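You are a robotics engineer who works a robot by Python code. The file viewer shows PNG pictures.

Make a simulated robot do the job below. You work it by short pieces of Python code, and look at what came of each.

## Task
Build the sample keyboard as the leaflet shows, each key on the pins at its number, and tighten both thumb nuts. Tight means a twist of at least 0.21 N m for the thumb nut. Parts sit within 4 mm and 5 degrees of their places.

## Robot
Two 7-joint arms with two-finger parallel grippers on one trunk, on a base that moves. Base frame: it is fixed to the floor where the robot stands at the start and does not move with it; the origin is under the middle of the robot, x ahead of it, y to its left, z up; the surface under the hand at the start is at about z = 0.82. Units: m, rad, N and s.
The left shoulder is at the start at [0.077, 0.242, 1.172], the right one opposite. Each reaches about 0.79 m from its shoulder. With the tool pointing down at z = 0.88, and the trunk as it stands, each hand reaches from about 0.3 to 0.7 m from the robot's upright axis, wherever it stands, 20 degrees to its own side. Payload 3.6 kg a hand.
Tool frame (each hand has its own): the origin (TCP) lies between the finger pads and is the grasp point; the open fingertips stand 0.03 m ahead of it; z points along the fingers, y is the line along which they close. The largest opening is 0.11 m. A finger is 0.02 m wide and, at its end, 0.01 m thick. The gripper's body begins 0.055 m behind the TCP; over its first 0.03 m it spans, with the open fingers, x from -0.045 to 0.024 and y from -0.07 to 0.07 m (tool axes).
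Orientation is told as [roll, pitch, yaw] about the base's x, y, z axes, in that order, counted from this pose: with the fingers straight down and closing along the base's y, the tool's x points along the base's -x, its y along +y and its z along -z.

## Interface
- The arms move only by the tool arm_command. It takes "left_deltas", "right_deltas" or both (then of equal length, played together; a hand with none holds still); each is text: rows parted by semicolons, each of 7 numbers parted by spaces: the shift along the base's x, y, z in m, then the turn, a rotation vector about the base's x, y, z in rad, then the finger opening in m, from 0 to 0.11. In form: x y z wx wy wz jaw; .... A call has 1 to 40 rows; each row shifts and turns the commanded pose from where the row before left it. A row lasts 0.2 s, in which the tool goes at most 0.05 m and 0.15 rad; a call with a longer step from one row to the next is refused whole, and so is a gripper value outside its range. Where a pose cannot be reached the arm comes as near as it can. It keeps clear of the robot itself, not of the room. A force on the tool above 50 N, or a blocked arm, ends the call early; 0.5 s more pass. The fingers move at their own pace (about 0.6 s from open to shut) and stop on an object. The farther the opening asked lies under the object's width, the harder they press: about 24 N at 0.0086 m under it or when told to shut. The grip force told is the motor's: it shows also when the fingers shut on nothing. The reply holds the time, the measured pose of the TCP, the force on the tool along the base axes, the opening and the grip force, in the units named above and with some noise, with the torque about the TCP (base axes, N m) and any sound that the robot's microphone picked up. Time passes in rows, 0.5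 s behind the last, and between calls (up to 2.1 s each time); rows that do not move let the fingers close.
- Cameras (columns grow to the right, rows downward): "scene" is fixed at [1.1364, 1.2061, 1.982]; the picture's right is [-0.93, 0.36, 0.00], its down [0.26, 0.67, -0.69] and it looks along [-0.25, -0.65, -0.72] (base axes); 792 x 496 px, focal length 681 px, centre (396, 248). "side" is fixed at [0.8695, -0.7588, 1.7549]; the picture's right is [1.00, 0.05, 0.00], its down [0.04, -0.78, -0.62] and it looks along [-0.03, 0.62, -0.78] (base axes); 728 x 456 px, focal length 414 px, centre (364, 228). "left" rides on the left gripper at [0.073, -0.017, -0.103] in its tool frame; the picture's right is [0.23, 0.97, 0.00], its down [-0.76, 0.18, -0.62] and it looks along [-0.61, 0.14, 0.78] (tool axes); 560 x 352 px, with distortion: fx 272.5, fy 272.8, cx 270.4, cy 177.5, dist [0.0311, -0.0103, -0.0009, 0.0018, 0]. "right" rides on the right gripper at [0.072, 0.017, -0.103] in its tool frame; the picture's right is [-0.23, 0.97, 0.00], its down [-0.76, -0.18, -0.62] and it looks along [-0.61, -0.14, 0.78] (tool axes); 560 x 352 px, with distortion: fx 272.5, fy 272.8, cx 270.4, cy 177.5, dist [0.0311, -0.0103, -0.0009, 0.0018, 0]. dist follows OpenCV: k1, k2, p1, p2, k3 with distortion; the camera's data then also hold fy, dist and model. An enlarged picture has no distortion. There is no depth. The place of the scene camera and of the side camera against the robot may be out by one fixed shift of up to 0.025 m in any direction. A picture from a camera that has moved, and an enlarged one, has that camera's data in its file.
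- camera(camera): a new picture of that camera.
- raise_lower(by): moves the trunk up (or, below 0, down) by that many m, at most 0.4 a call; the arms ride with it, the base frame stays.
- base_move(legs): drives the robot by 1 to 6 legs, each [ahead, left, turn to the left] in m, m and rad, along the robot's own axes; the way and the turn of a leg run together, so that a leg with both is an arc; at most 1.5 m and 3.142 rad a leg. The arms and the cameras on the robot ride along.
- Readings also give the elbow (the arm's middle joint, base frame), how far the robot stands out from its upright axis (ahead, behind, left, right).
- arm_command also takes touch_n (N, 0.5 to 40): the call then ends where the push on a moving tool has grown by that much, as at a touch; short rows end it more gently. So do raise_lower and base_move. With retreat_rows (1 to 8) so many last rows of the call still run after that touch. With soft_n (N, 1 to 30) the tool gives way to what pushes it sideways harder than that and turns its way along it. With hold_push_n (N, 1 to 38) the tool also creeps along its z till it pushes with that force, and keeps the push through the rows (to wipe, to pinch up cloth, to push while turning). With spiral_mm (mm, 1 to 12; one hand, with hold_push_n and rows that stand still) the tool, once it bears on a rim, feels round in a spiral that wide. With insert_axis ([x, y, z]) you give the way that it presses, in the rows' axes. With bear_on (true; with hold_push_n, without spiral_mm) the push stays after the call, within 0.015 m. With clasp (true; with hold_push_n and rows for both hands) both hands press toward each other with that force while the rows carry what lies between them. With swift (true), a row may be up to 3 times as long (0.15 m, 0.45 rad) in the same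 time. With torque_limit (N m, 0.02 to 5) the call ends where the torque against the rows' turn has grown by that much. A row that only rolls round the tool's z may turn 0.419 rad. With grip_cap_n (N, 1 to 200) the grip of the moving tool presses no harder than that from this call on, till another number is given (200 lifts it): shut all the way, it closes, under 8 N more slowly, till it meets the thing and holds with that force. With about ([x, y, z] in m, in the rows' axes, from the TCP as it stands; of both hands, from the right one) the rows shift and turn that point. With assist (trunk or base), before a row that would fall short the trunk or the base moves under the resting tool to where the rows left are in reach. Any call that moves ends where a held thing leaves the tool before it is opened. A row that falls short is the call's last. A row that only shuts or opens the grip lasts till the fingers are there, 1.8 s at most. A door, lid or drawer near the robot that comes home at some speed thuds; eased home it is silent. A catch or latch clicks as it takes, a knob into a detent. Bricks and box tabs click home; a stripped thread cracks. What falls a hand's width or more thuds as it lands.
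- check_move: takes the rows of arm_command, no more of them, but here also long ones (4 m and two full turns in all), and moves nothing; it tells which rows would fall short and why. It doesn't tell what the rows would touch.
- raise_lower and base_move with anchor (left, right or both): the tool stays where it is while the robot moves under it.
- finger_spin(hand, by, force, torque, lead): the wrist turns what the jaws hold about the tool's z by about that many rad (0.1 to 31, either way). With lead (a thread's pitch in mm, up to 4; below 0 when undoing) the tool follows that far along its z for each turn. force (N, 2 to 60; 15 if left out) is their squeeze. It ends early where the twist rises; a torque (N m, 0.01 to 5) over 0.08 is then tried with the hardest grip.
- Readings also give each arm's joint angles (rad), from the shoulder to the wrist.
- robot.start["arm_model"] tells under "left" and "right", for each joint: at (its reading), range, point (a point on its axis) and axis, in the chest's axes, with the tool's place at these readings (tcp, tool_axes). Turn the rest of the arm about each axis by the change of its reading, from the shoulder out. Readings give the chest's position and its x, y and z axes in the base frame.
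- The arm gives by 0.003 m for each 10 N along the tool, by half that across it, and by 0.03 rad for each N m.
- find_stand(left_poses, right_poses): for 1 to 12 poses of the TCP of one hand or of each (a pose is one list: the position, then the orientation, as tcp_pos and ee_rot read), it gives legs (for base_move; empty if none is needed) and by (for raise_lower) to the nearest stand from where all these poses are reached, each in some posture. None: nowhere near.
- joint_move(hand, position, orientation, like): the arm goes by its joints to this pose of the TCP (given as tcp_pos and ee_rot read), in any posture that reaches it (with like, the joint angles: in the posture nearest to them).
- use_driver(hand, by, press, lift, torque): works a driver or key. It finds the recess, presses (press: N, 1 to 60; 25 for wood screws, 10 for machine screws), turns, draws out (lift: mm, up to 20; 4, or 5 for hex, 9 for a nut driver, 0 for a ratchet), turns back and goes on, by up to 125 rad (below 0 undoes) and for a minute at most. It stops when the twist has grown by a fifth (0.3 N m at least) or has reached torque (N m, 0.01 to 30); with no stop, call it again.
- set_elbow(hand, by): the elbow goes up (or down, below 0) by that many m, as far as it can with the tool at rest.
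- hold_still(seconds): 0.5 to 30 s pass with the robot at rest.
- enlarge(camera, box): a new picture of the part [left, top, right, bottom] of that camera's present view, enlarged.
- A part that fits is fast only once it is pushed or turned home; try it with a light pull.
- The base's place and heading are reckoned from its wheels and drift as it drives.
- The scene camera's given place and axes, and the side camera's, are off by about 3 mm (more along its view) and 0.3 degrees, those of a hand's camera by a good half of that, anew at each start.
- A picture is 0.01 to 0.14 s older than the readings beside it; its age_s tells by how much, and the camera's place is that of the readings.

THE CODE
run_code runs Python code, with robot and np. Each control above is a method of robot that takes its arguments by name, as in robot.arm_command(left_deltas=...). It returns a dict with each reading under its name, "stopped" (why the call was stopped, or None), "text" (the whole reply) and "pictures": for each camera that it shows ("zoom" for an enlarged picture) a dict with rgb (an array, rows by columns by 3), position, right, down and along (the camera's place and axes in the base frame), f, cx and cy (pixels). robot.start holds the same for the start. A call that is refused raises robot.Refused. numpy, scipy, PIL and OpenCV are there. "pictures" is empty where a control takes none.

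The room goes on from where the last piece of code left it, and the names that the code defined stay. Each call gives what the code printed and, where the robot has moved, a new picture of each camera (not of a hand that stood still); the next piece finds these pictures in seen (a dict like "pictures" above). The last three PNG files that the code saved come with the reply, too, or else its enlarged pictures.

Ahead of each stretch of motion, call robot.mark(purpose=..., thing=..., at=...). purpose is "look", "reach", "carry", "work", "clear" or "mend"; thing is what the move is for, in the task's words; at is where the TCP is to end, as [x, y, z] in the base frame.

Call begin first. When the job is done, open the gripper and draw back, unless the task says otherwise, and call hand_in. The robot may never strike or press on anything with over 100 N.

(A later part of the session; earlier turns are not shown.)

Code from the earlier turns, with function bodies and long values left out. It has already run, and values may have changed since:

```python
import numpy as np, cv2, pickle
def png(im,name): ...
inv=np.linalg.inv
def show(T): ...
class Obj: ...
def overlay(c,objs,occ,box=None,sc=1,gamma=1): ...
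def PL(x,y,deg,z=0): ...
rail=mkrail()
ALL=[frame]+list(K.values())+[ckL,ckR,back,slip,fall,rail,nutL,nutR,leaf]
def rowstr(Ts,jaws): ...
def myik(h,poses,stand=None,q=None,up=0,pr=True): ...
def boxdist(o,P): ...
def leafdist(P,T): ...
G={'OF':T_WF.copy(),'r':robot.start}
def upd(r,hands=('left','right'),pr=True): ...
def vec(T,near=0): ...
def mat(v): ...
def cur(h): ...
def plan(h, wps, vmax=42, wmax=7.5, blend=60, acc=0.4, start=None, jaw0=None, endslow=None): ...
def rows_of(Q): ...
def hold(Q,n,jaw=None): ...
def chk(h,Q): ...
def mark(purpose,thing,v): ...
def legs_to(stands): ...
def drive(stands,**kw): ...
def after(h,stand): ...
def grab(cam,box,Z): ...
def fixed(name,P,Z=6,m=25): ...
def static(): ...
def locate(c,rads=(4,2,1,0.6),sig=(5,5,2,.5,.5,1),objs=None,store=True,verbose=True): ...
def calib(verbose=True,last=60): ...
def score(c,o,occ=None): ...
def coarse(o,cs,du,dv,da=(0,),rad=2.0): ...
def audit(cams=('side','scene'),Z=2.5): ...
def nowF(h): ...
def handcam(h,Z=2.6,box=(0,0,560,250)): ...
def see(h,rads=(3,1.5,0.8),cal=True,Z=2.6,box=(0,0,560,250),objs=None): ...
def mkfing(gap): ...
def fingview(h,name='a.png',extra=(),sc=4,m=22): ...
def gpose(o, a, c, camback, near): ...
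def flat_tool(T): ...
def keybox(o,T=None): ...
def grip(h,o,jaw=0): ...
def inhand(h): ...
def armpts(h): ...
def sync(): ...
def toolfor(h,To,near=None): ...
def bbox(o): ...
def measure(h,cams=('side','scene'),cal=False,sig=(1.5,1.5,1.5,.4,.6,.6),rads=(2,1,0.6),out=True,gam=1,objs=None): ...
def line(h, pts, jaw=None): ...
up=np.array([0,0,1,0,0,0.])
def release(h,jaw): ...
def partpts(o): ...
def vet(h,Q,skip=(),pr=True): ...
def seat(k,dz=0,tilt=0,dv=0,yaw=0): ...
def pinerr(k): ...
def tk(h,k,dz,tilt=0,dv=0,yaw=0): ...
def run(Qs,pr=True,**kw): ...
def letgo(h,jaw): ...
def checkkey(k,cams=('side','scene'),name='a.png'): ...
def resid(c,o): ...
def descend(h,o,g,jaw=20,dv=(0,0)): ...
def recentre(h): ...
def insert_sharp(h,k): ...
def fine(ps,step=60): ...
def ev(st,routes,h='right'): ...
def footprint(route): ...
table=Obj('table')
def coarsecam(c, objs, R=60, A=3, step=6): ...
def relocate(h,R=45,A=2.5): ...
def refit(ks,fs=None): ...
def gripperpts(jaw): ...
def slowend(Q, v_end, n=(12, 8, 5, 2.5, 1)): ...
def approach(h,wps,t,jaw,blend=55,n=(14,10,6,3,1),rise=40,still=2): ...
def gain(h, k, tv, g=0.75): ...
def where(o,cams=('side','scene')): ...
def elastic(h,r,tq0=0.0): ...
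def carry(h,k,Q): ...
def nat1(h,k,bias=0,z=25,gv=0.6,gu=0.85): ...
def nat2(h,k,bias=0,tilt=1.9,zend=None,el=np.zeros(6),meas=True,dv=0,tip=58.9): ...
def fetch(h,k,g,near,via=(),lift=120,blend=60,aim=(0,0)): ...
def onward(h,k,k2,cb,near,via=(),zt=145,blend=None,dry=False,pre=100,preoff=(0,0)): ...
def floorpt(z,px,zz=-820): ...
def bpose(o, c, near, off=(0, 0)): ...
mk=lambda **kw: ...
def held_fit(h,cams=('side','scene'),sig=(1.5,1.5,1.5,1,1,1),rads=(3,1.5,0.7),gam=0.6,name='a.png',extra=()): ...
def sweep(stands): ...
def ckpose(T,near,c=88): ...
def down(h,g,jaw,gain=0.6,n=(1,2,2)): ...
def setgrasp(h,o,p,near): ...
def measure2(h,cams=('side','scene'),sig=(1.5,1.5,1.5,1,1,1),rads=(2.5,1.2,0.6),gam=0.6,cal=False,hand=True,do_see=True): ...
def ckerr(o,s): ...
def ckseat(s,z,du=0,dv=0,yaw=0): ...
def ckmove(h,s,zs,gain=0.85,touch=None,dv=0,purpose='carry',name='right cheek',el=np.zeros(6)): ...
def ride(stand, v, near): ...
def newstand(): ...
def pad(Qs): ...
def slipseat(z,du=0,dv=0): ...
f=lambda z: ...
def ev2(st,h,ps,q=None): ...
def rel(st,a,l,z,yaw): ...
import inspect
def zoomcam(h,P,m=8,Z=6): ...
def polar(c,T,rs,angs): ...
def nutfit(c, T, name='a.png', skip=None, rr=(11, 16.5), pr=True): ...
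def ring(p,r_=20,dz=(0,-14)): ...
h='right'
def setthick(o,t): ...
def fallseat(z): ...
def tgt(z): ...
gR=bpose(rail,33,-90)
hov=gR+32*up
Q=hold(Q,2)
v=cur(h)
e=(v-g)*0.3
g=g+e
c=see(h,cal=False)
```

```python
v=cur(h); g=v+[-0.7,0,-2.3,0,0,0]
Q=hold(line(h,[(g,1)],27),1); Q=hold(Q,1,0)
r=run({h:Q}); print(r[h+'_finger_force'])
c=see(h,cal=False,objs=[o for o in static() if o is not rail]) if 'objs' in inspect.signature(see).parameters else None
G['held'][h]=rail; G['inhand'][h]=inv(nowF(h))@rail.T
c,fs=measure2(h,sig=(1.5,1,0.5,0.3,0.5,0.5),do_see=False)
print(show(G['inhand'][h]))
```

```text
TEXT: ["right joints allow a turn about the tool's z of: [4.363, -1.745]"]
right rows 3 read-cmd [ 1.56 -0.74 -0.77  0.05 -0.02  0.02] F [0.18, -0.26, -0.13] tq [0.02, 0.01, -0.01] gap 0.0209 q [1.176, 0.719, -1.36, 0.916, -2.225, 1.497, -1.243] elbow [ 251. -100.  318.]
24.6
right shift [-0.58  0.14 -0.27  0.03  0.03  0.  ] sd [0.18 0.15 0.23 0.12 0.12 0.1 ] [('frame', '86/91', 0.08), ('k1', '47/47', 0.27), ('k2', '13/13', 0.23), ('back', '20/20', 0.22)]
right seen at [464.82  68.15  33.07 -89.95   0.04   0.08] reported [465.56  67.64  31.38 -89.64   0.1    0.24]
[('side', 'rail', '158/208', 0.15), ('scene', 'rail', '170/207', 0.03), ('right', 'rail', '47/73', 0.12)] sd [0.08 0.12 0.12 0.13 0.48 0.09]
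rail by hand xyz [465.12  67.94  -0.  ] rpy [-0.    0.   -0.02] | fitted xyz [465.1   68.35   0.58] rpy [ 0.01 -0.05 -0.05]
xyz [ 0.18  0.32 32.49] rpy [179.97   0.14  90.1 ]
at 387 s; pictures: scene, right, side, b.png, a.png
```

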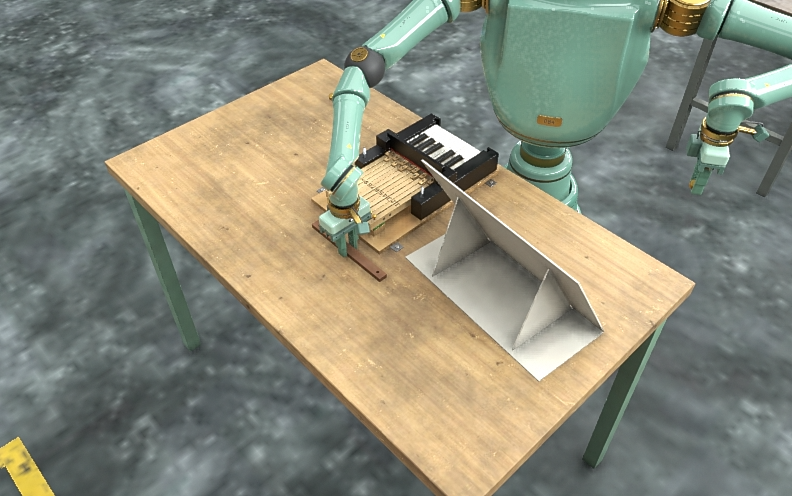

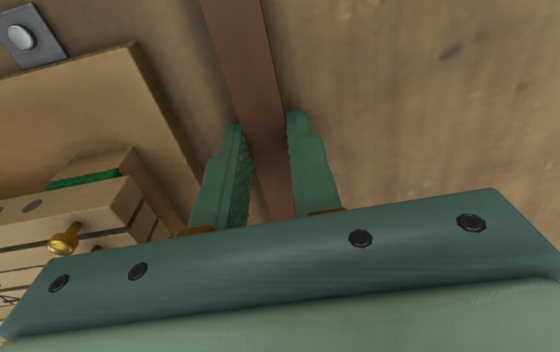

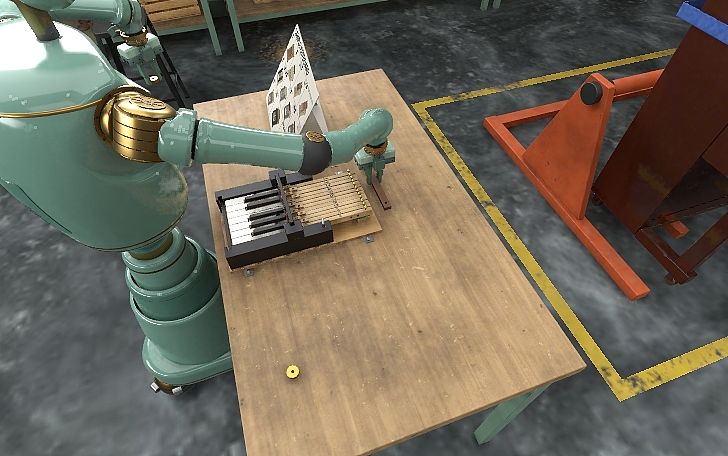

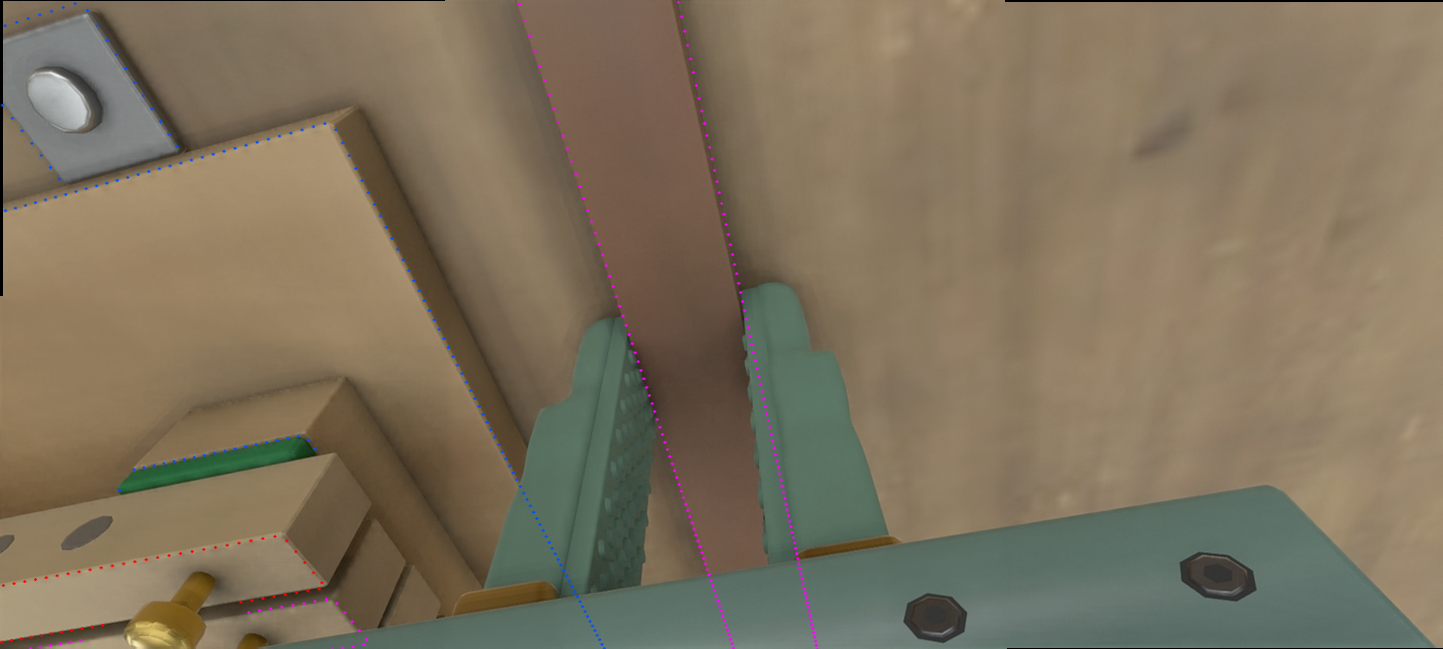

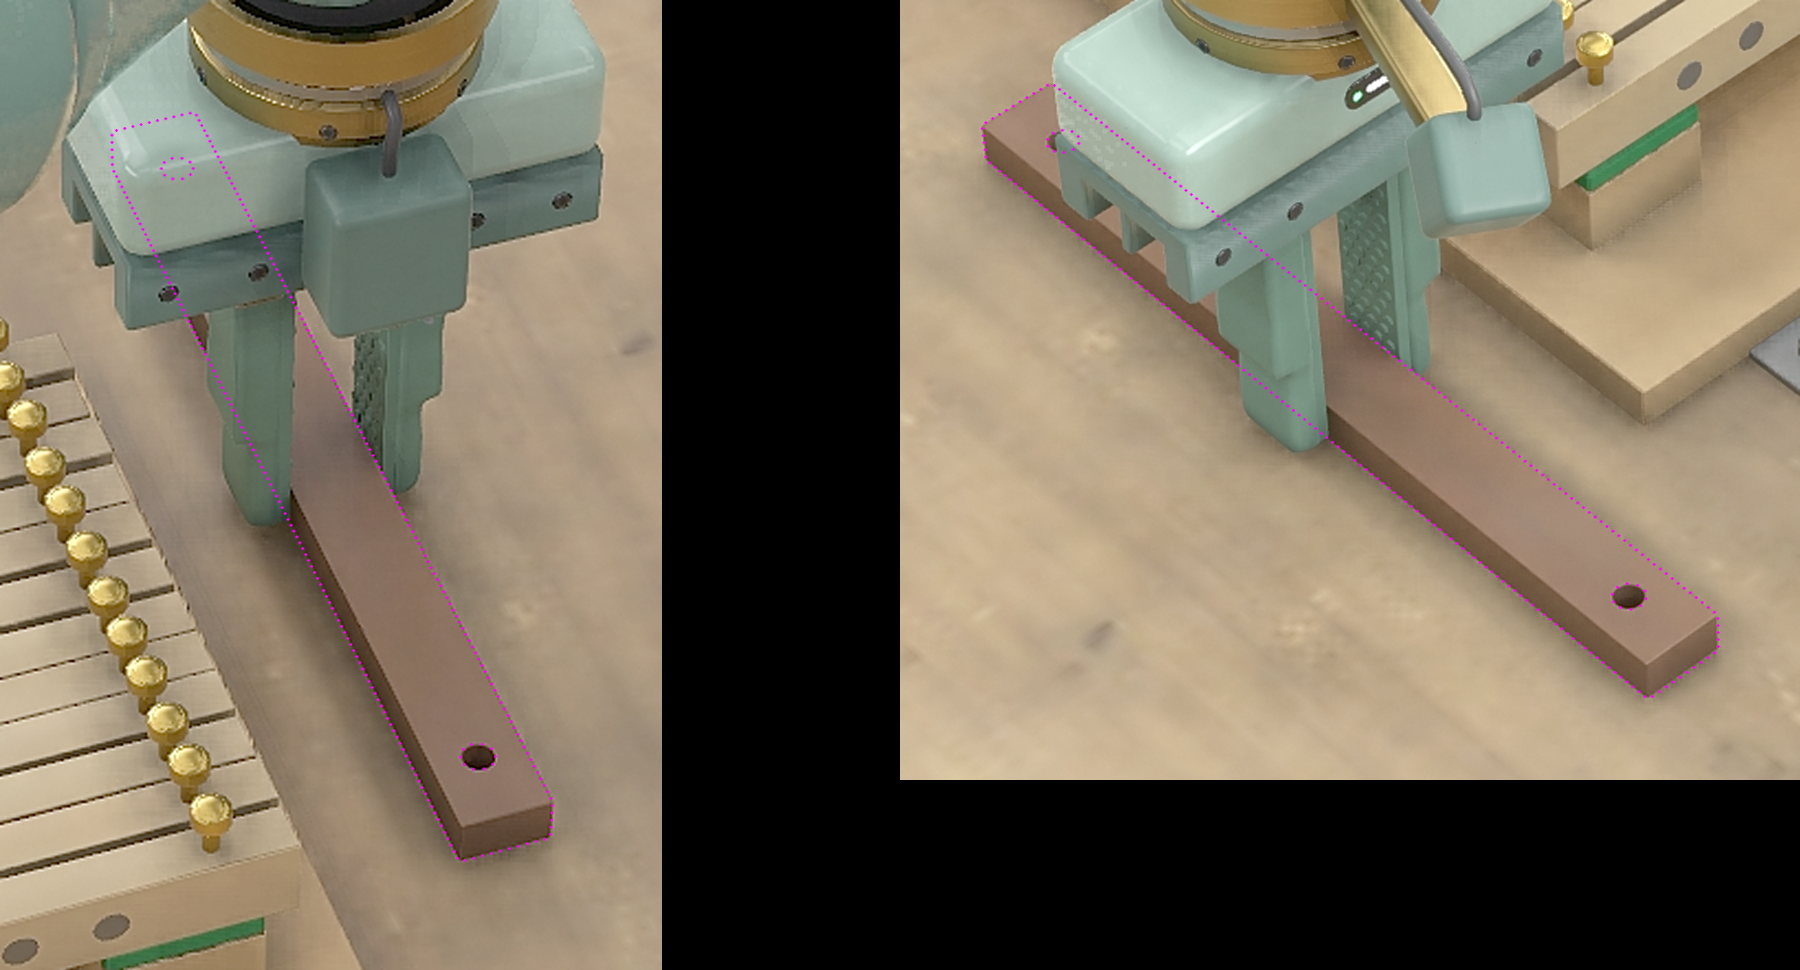

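```python
def railseat(z): return toolfor(h,PL(260.5,0,0,z),-90)
t=railseat(99.5); v=cur(h); print(t)
Q=plan(h,[(v+35*up,0),(np.r_[458,0,150,-90,0,0],0),(t+24*up,0),(t+3*up,0)],blend=[25,55,22],endslow=0.6)
Q=hold(slowend(Q,t,(2,1)),2)
vet(h,Q)
```

```text
[260.254   -0.1925 131.9921 -89.9024   0.0251   0.1381]
arm-leaf 118 116 116 121 119 106 88 82 87 99 98 98 97 97 97
grip-obj 16k5 24frame 34k1 38k3 50k6 48k6 50k6 55k6 68k6 56fall 43frame 41k7 40k7 40k7 40k7
part-leaf 218 214 201 185 169 140 109 84 68 67 68 68 68 68 68
part-obj 35frame 35frame 42frame 48k11 57k1 49k1 48k1 57k5 38frame 22frame 11frame 10frame 9frame 9frame 9frame
part-chest 478 478 475 471 460 428 389 350 310 275 273 273 273 273 273
every row is in reach j7 [-1.23 -0.63] j4 [0.93 2.2 ]
at 387 s; pictures: scene, side
```

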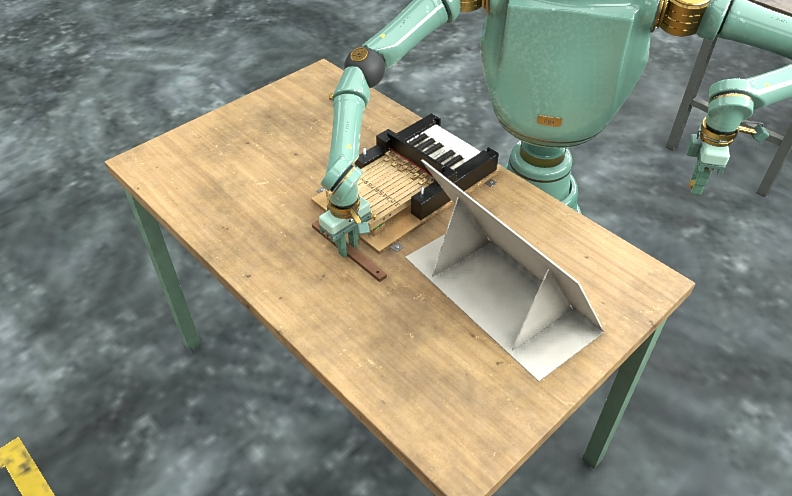

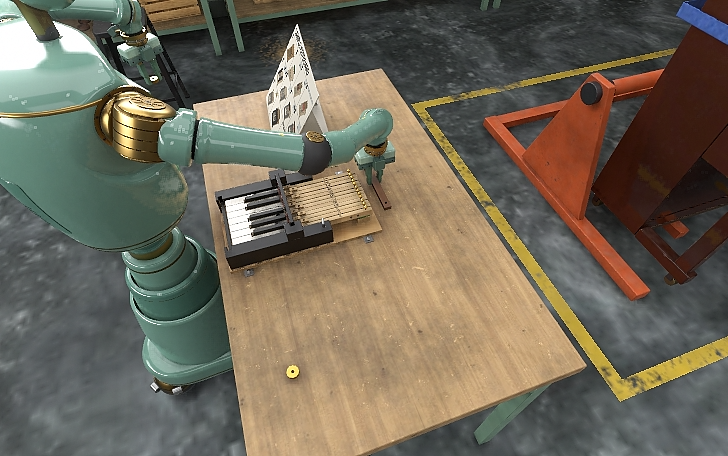

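```python
t=railseat(101)
Q=plan(h,[(v+35*up,0),(np.r_[458,0,150,-90,0,0],0),(t+24*up,0),(t+3*up,0)],blend=[25,55,22],endslow=0.6)
Q=hold(slowend(Q,t,(2,1)),2)
mark('carry','stop rail',railseat(65.7))
r=run({h:Q})
c,fs=measure2(h,sig=(0.5,1,0.7,1,0.7,0.4))
```

```text
TEXT: ["right joints allow a turn about the tool's z of: [3.665, -2.443]"]
right rows 14 read-cmd [-1.55  0.13  0.62 -0.08  0.1  -0.06] F [0.4, 0.26, -0.65] tq [0.0, 0.0, 0.02] gap 0.0209 q [1.136, 1.36, -1.386, 2.192, -2.342, 1.634, -0.639] elbow [ 191. -275.  389.]
right shift [-0.98 -0.5  -0.54 -0.17  0.13 -0.06] sd [0.04 0.04 0.05 0.07 0.04 0.02] [('frame', '74/79', 0.06), ('k1', '16/21', 0.27), ('k2', '62/63', 0.3), ('k3', '120/125', 0.21), ('k4', '186/194', 0.14), ('k5', '206/206', 0.11), ('k6', '263/263', 0.08), ('k7', '199/199', 0.09), ('k8', '186/186', 0.06), ('k9', '119/119', 0.07), ('k10', '195/195', 0.04), ('k11', '127/127', 0.09), ('k12', '193/194', 0.12), ('ckR', '25/26', 0.55), ('fall', '77/111', 0.2)]
right seen at [259.42  -0.52 132.91 -90.02   0.03   0.15] reported [260.08  -1.8  132.89 -89.67   0.19   0.23]
[('side', 'rail', '101/245', 0.2), ('scene', 'rail', '212/232', 0.06), ('right', 'rail', '72/73', 0.1)] sd [0.06 0.11 0.09 0.1  0.59 0.08]
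rail by hand xyz [259.66  -0.33 100.42] rpy [ 0.    0.01 -0.11] | fitted xyz [259.59  -0.33 100.4 ] rpy [ 0.01 -0.16 -0.  ]
at 390 s; pictures: scene, right, side, b.png, a.png
```

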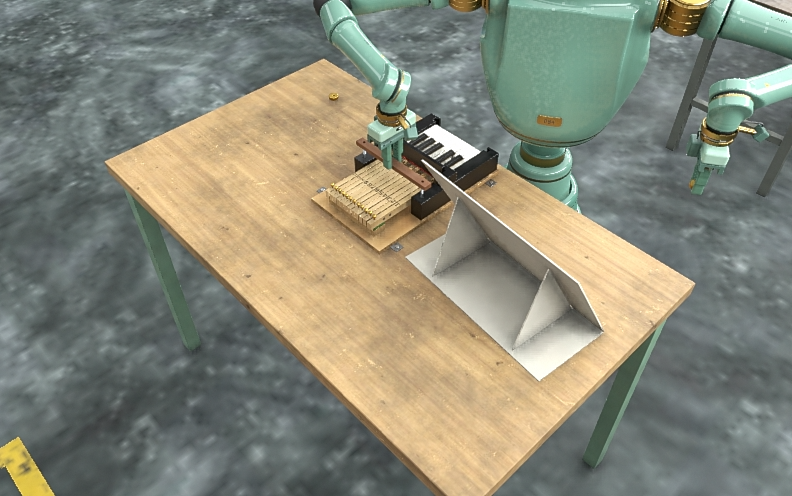

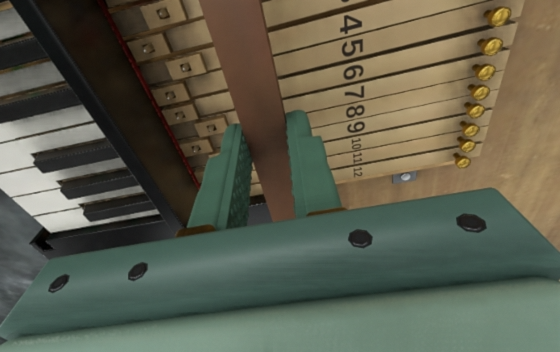

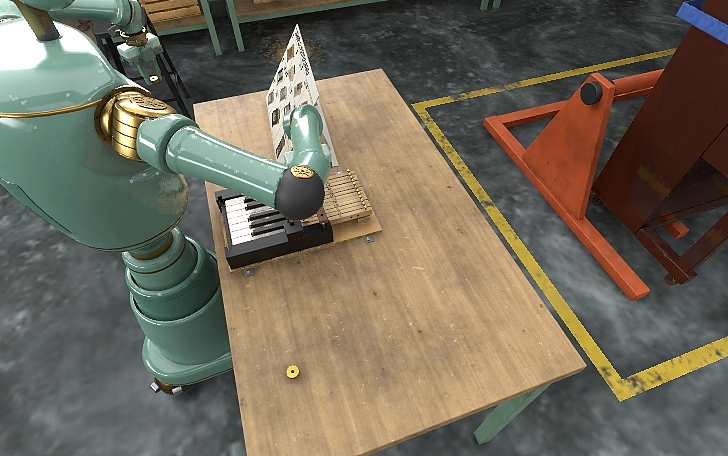

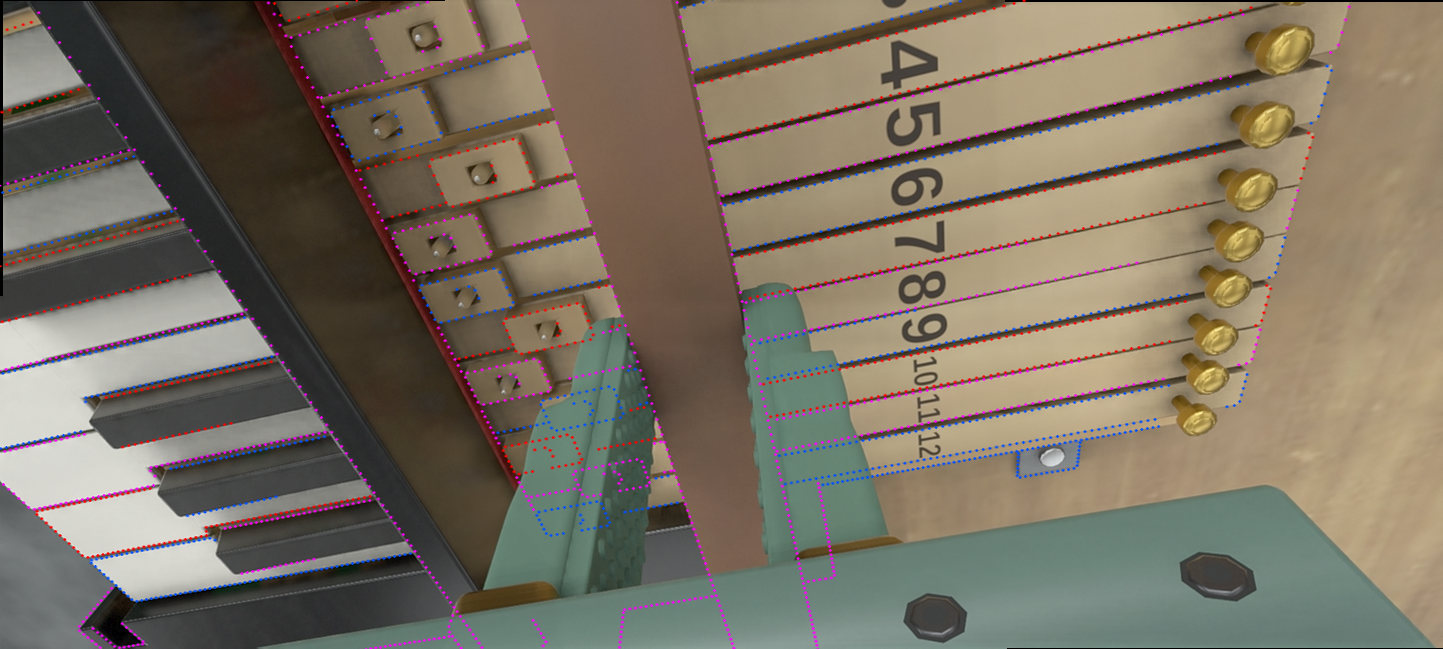

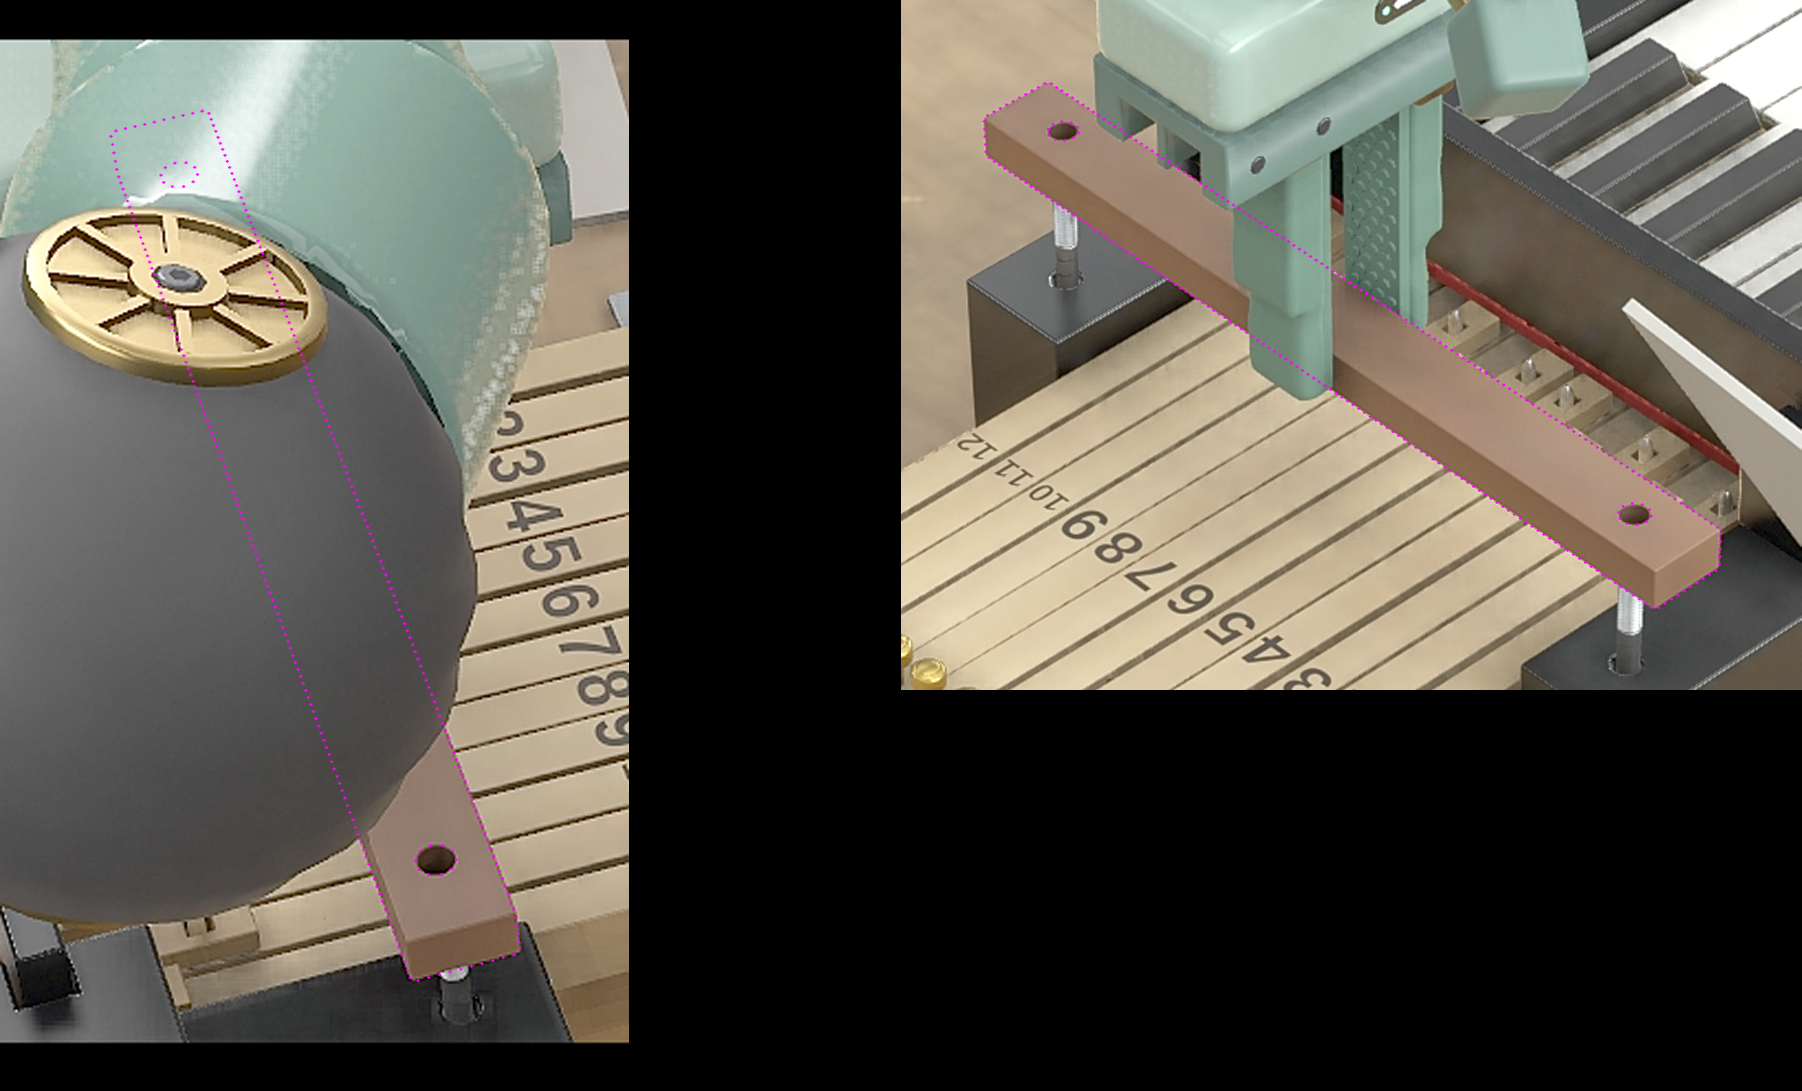

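```python
v=cur(h)
def tgt(z):
    g=railseat(z); e=(v-g)*0.25; e[2]=0; e[3:]=(v-g)[3:]; return g+e
Q=line(h,[(tgt(98),1),(tgt(96.5),1),(tgt(92),2),(tgt(72),4),(tgt(64),4)],0)
r=run({h:Q},touch_n=3); print(r['stopped'])
c,fs=measure2(h,sig=(0.5,1,1.5,1,0.7,0.4))
```

```text
STOPPED: stopped in row 9 (right hand): the force on the tool changed by as much as was asked; the commanded pose now lies on the row's line, as far along as the tool got
TEXT: ["right joints allow a turn about the tool's z of: [3.665, -2.443]", "stopped in row 9 (right hand): the force on the tool changed by as much as was asked; the commanded pose now lies on the row's line, as far along as the tool got"]
right rows 12 read-cmd [-0.95  1.93 13.33  0.08 -0.09  0.05] F [0.5, -1.5, 1.8] tq [-0.07, 0.02, 0.01] gap 0.0209 q [1.091, 1.332, -1.403, 2.155, -2.367, 1.578, -0.614] elbow [ 195. -270.  378.]
stopped in row 9 (right hand): the force on the tool changed by as much as was asked; the commanded pose now lies on the row's line, as far along as the tool got
right shift [ 0.7  -0.8   0.76  0.03 -0.07 -0.09] sd [0.05 0.04 0.06 0.07 0.04 0.03] [('frame', '20/21', 0.44), ('k1', '17/17', 0.23), ('k2', '62/63', 0.18), ('k3', '116/116', 0.14), ('k4', '181/183', 0.1), ('k5', '197/197', 0.11), ('k6', '225/225', 0.09), ('k7', '179/179', 0.09), ('k8', '145/145', 0.05), ('k9', '102/102', 0.11), ('k10', '182/182', 0.05), ('k11', '114/114', 0.11), ('k12', '172/176', 0.09), ('fall', '64/88', 0.22)]
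right seen at [259.87   0.83 110.61 -89.98  -0.05   0.16] reported [259.83   0.44 109.83 -89.59   0.1    0.28]
[('side', 'rail', '102/246', 0.22), ('scene', 'rail', '203/219', 0.06), ('right', 'rail', '69/73', 0.1)] sd [0.08 0.18 0.14 0.15 0.63 0.09]
rail by hand xyz [260.04   0.98  78.1 ] rpy [-0.07 -0.15  0.03] | fitted xyz [260.05   0.75  78.17] rpy [-0.04 -0.15  0.05]
at 392 s; pictures: scene, right, side, b.png, a.png
```

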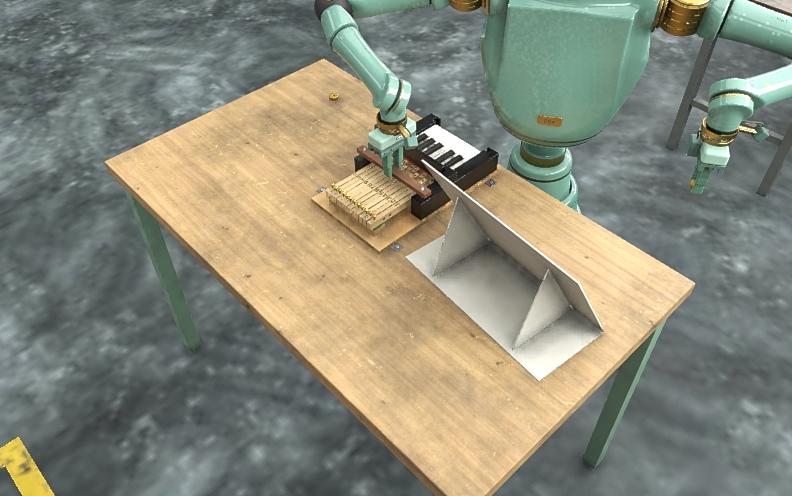

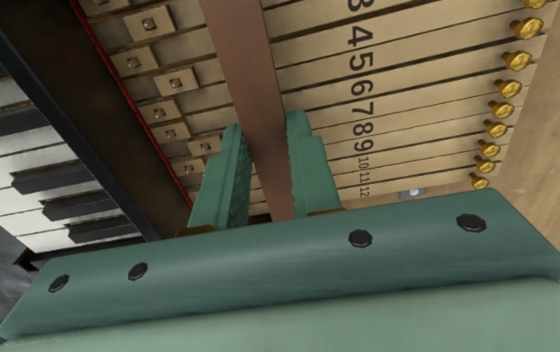

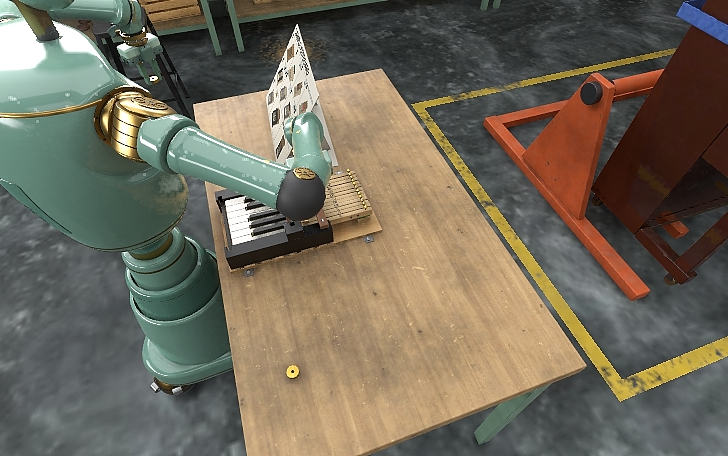

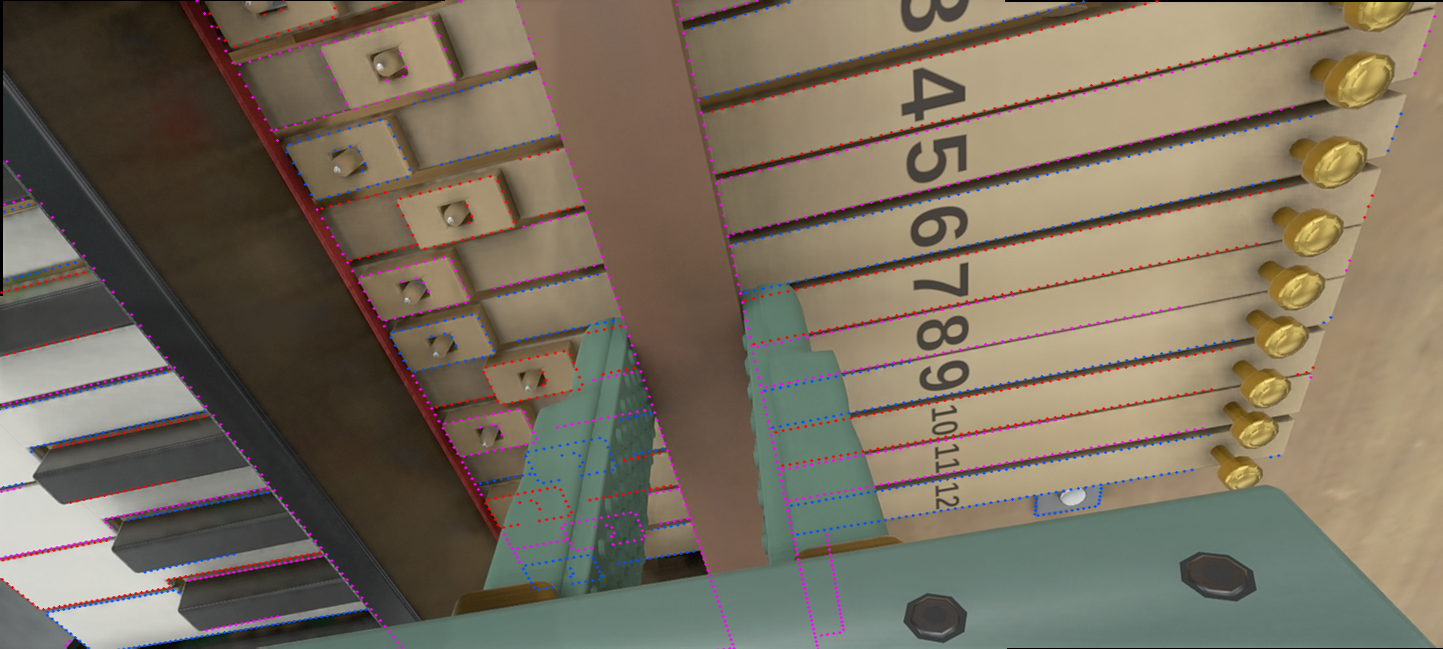

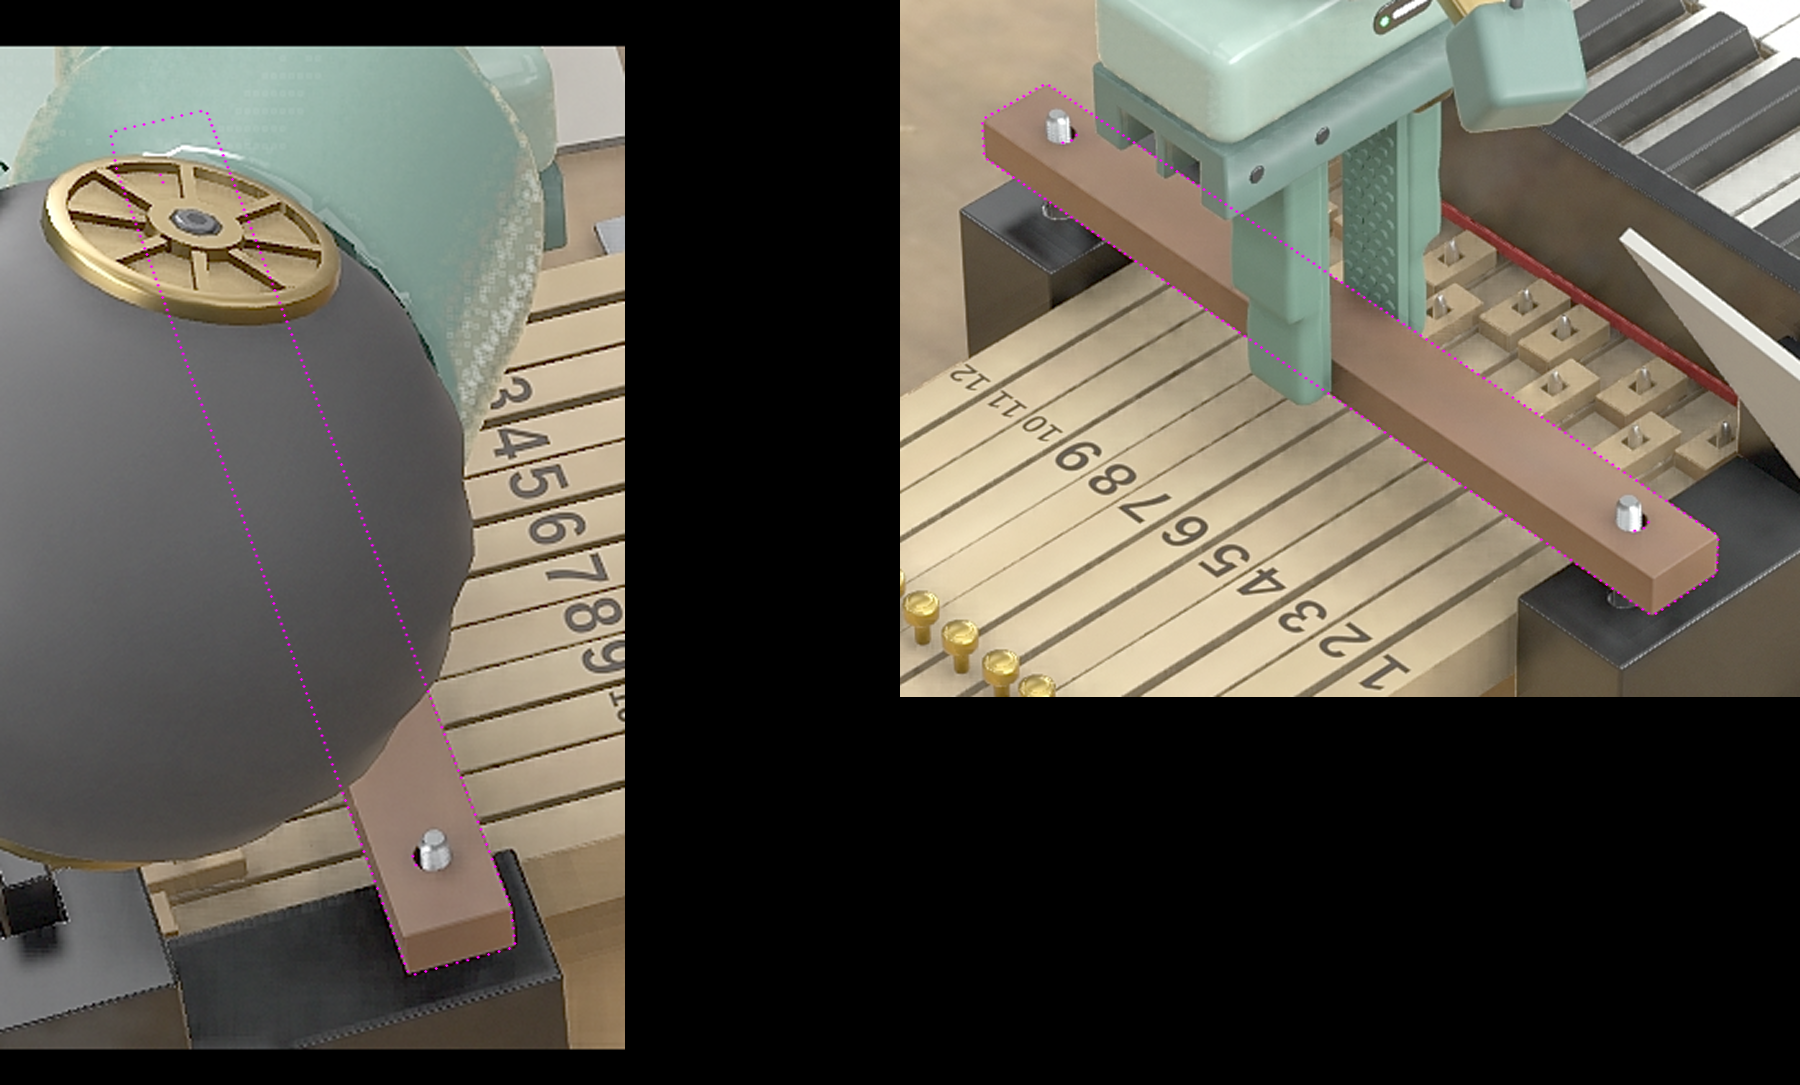

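```python
v=cur(h)
def tgt(z):
    g=railseat(z); e=(v-g)*0.15; e[2]=0; e[3:]=(v-g)[3:]; return g+e
Q=line(h,[(tgt(76),1),(tgt(68),2),(tgt(63.8),3)],0)
r=run({h:Q},touch_n=4); print(r['stopped'])
c,fs=measure2(h,sig=(0.5,1,1.5,1,0.7,0.4))
```

```text
STOPPED: stopped in row 2 (right hand): the force on the tool changed by as much as was asked; the commanded pose now lies on the row's line, as far along as the tool got
TEXT: ["right joints allow a turn about the tool's z of: [3.665, -2.443]", "stopped in row 2 (right hand): the force on the tool changed by as much as was asked; the commanded pose now lies on the row's line, as far along as the tool got"]
right rows 6 read-cmd [-0.17  0.55 14.41 -0.03  0.03 -0.09] F [0.2, 0.0, 1.9] tq [0.05, 0.04, -0.01] gap 0.0209 q [1.089, 1.332, -1.401, 2.155, -2.368, 1.576, -0.613] elbow [ 195. -270.  378.]
stopped in row 2 (right hand): the force on the tool changed by as much as was asked; the commanded pose now lies on the row's line, as far along as the tool got
right shift [-0.03  0.1  -0.04  0.01  0.   -0.01] sd [0.05 0.04 0.06 0.07 0.04 0.03] [('frame', '20/21', 0.35), ('k1', '18/18', 0.23), ('k2', '61/62', 0.18), ('k3', '115/115', 0.14), ('k4', '179/180', 0.11), ('k5', '198/198', 0.11), ('k6', '224/224', 0.1), ('k7', '178/178', 0.1), ('k8', '145/145', 0.05), ('k9', '102/102', 0.1), ('k10', '181/181', 0.05), ('k11', '116/116', 0.12), ('k12', '172/178', 0.09), ('fall', '68/87', 0.23)]
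right seen at [260.13   0.82 110.61 -90.02  -0.02   0.07] reported [260.12   0.34 109.87 -89.62   0.12   0.19]
[('side', 'rail', '101/246', 0.23), ('scene', 'rail', '206/222', 0.06), ('right', 'rail', '70/73', 0.11)] sd [0.08 0.19 0.14 0.15 0.63 0.1 ]
rail by hand xyz [260.35   0.75  78.17] rpy [-0.01 -0.24  0.02] | fitted xyz [260.36   0.69  78.18] rpy [-0.02 -0.22  0.02]
at 393 s; pictures: scene, side, b.png, a.png
```

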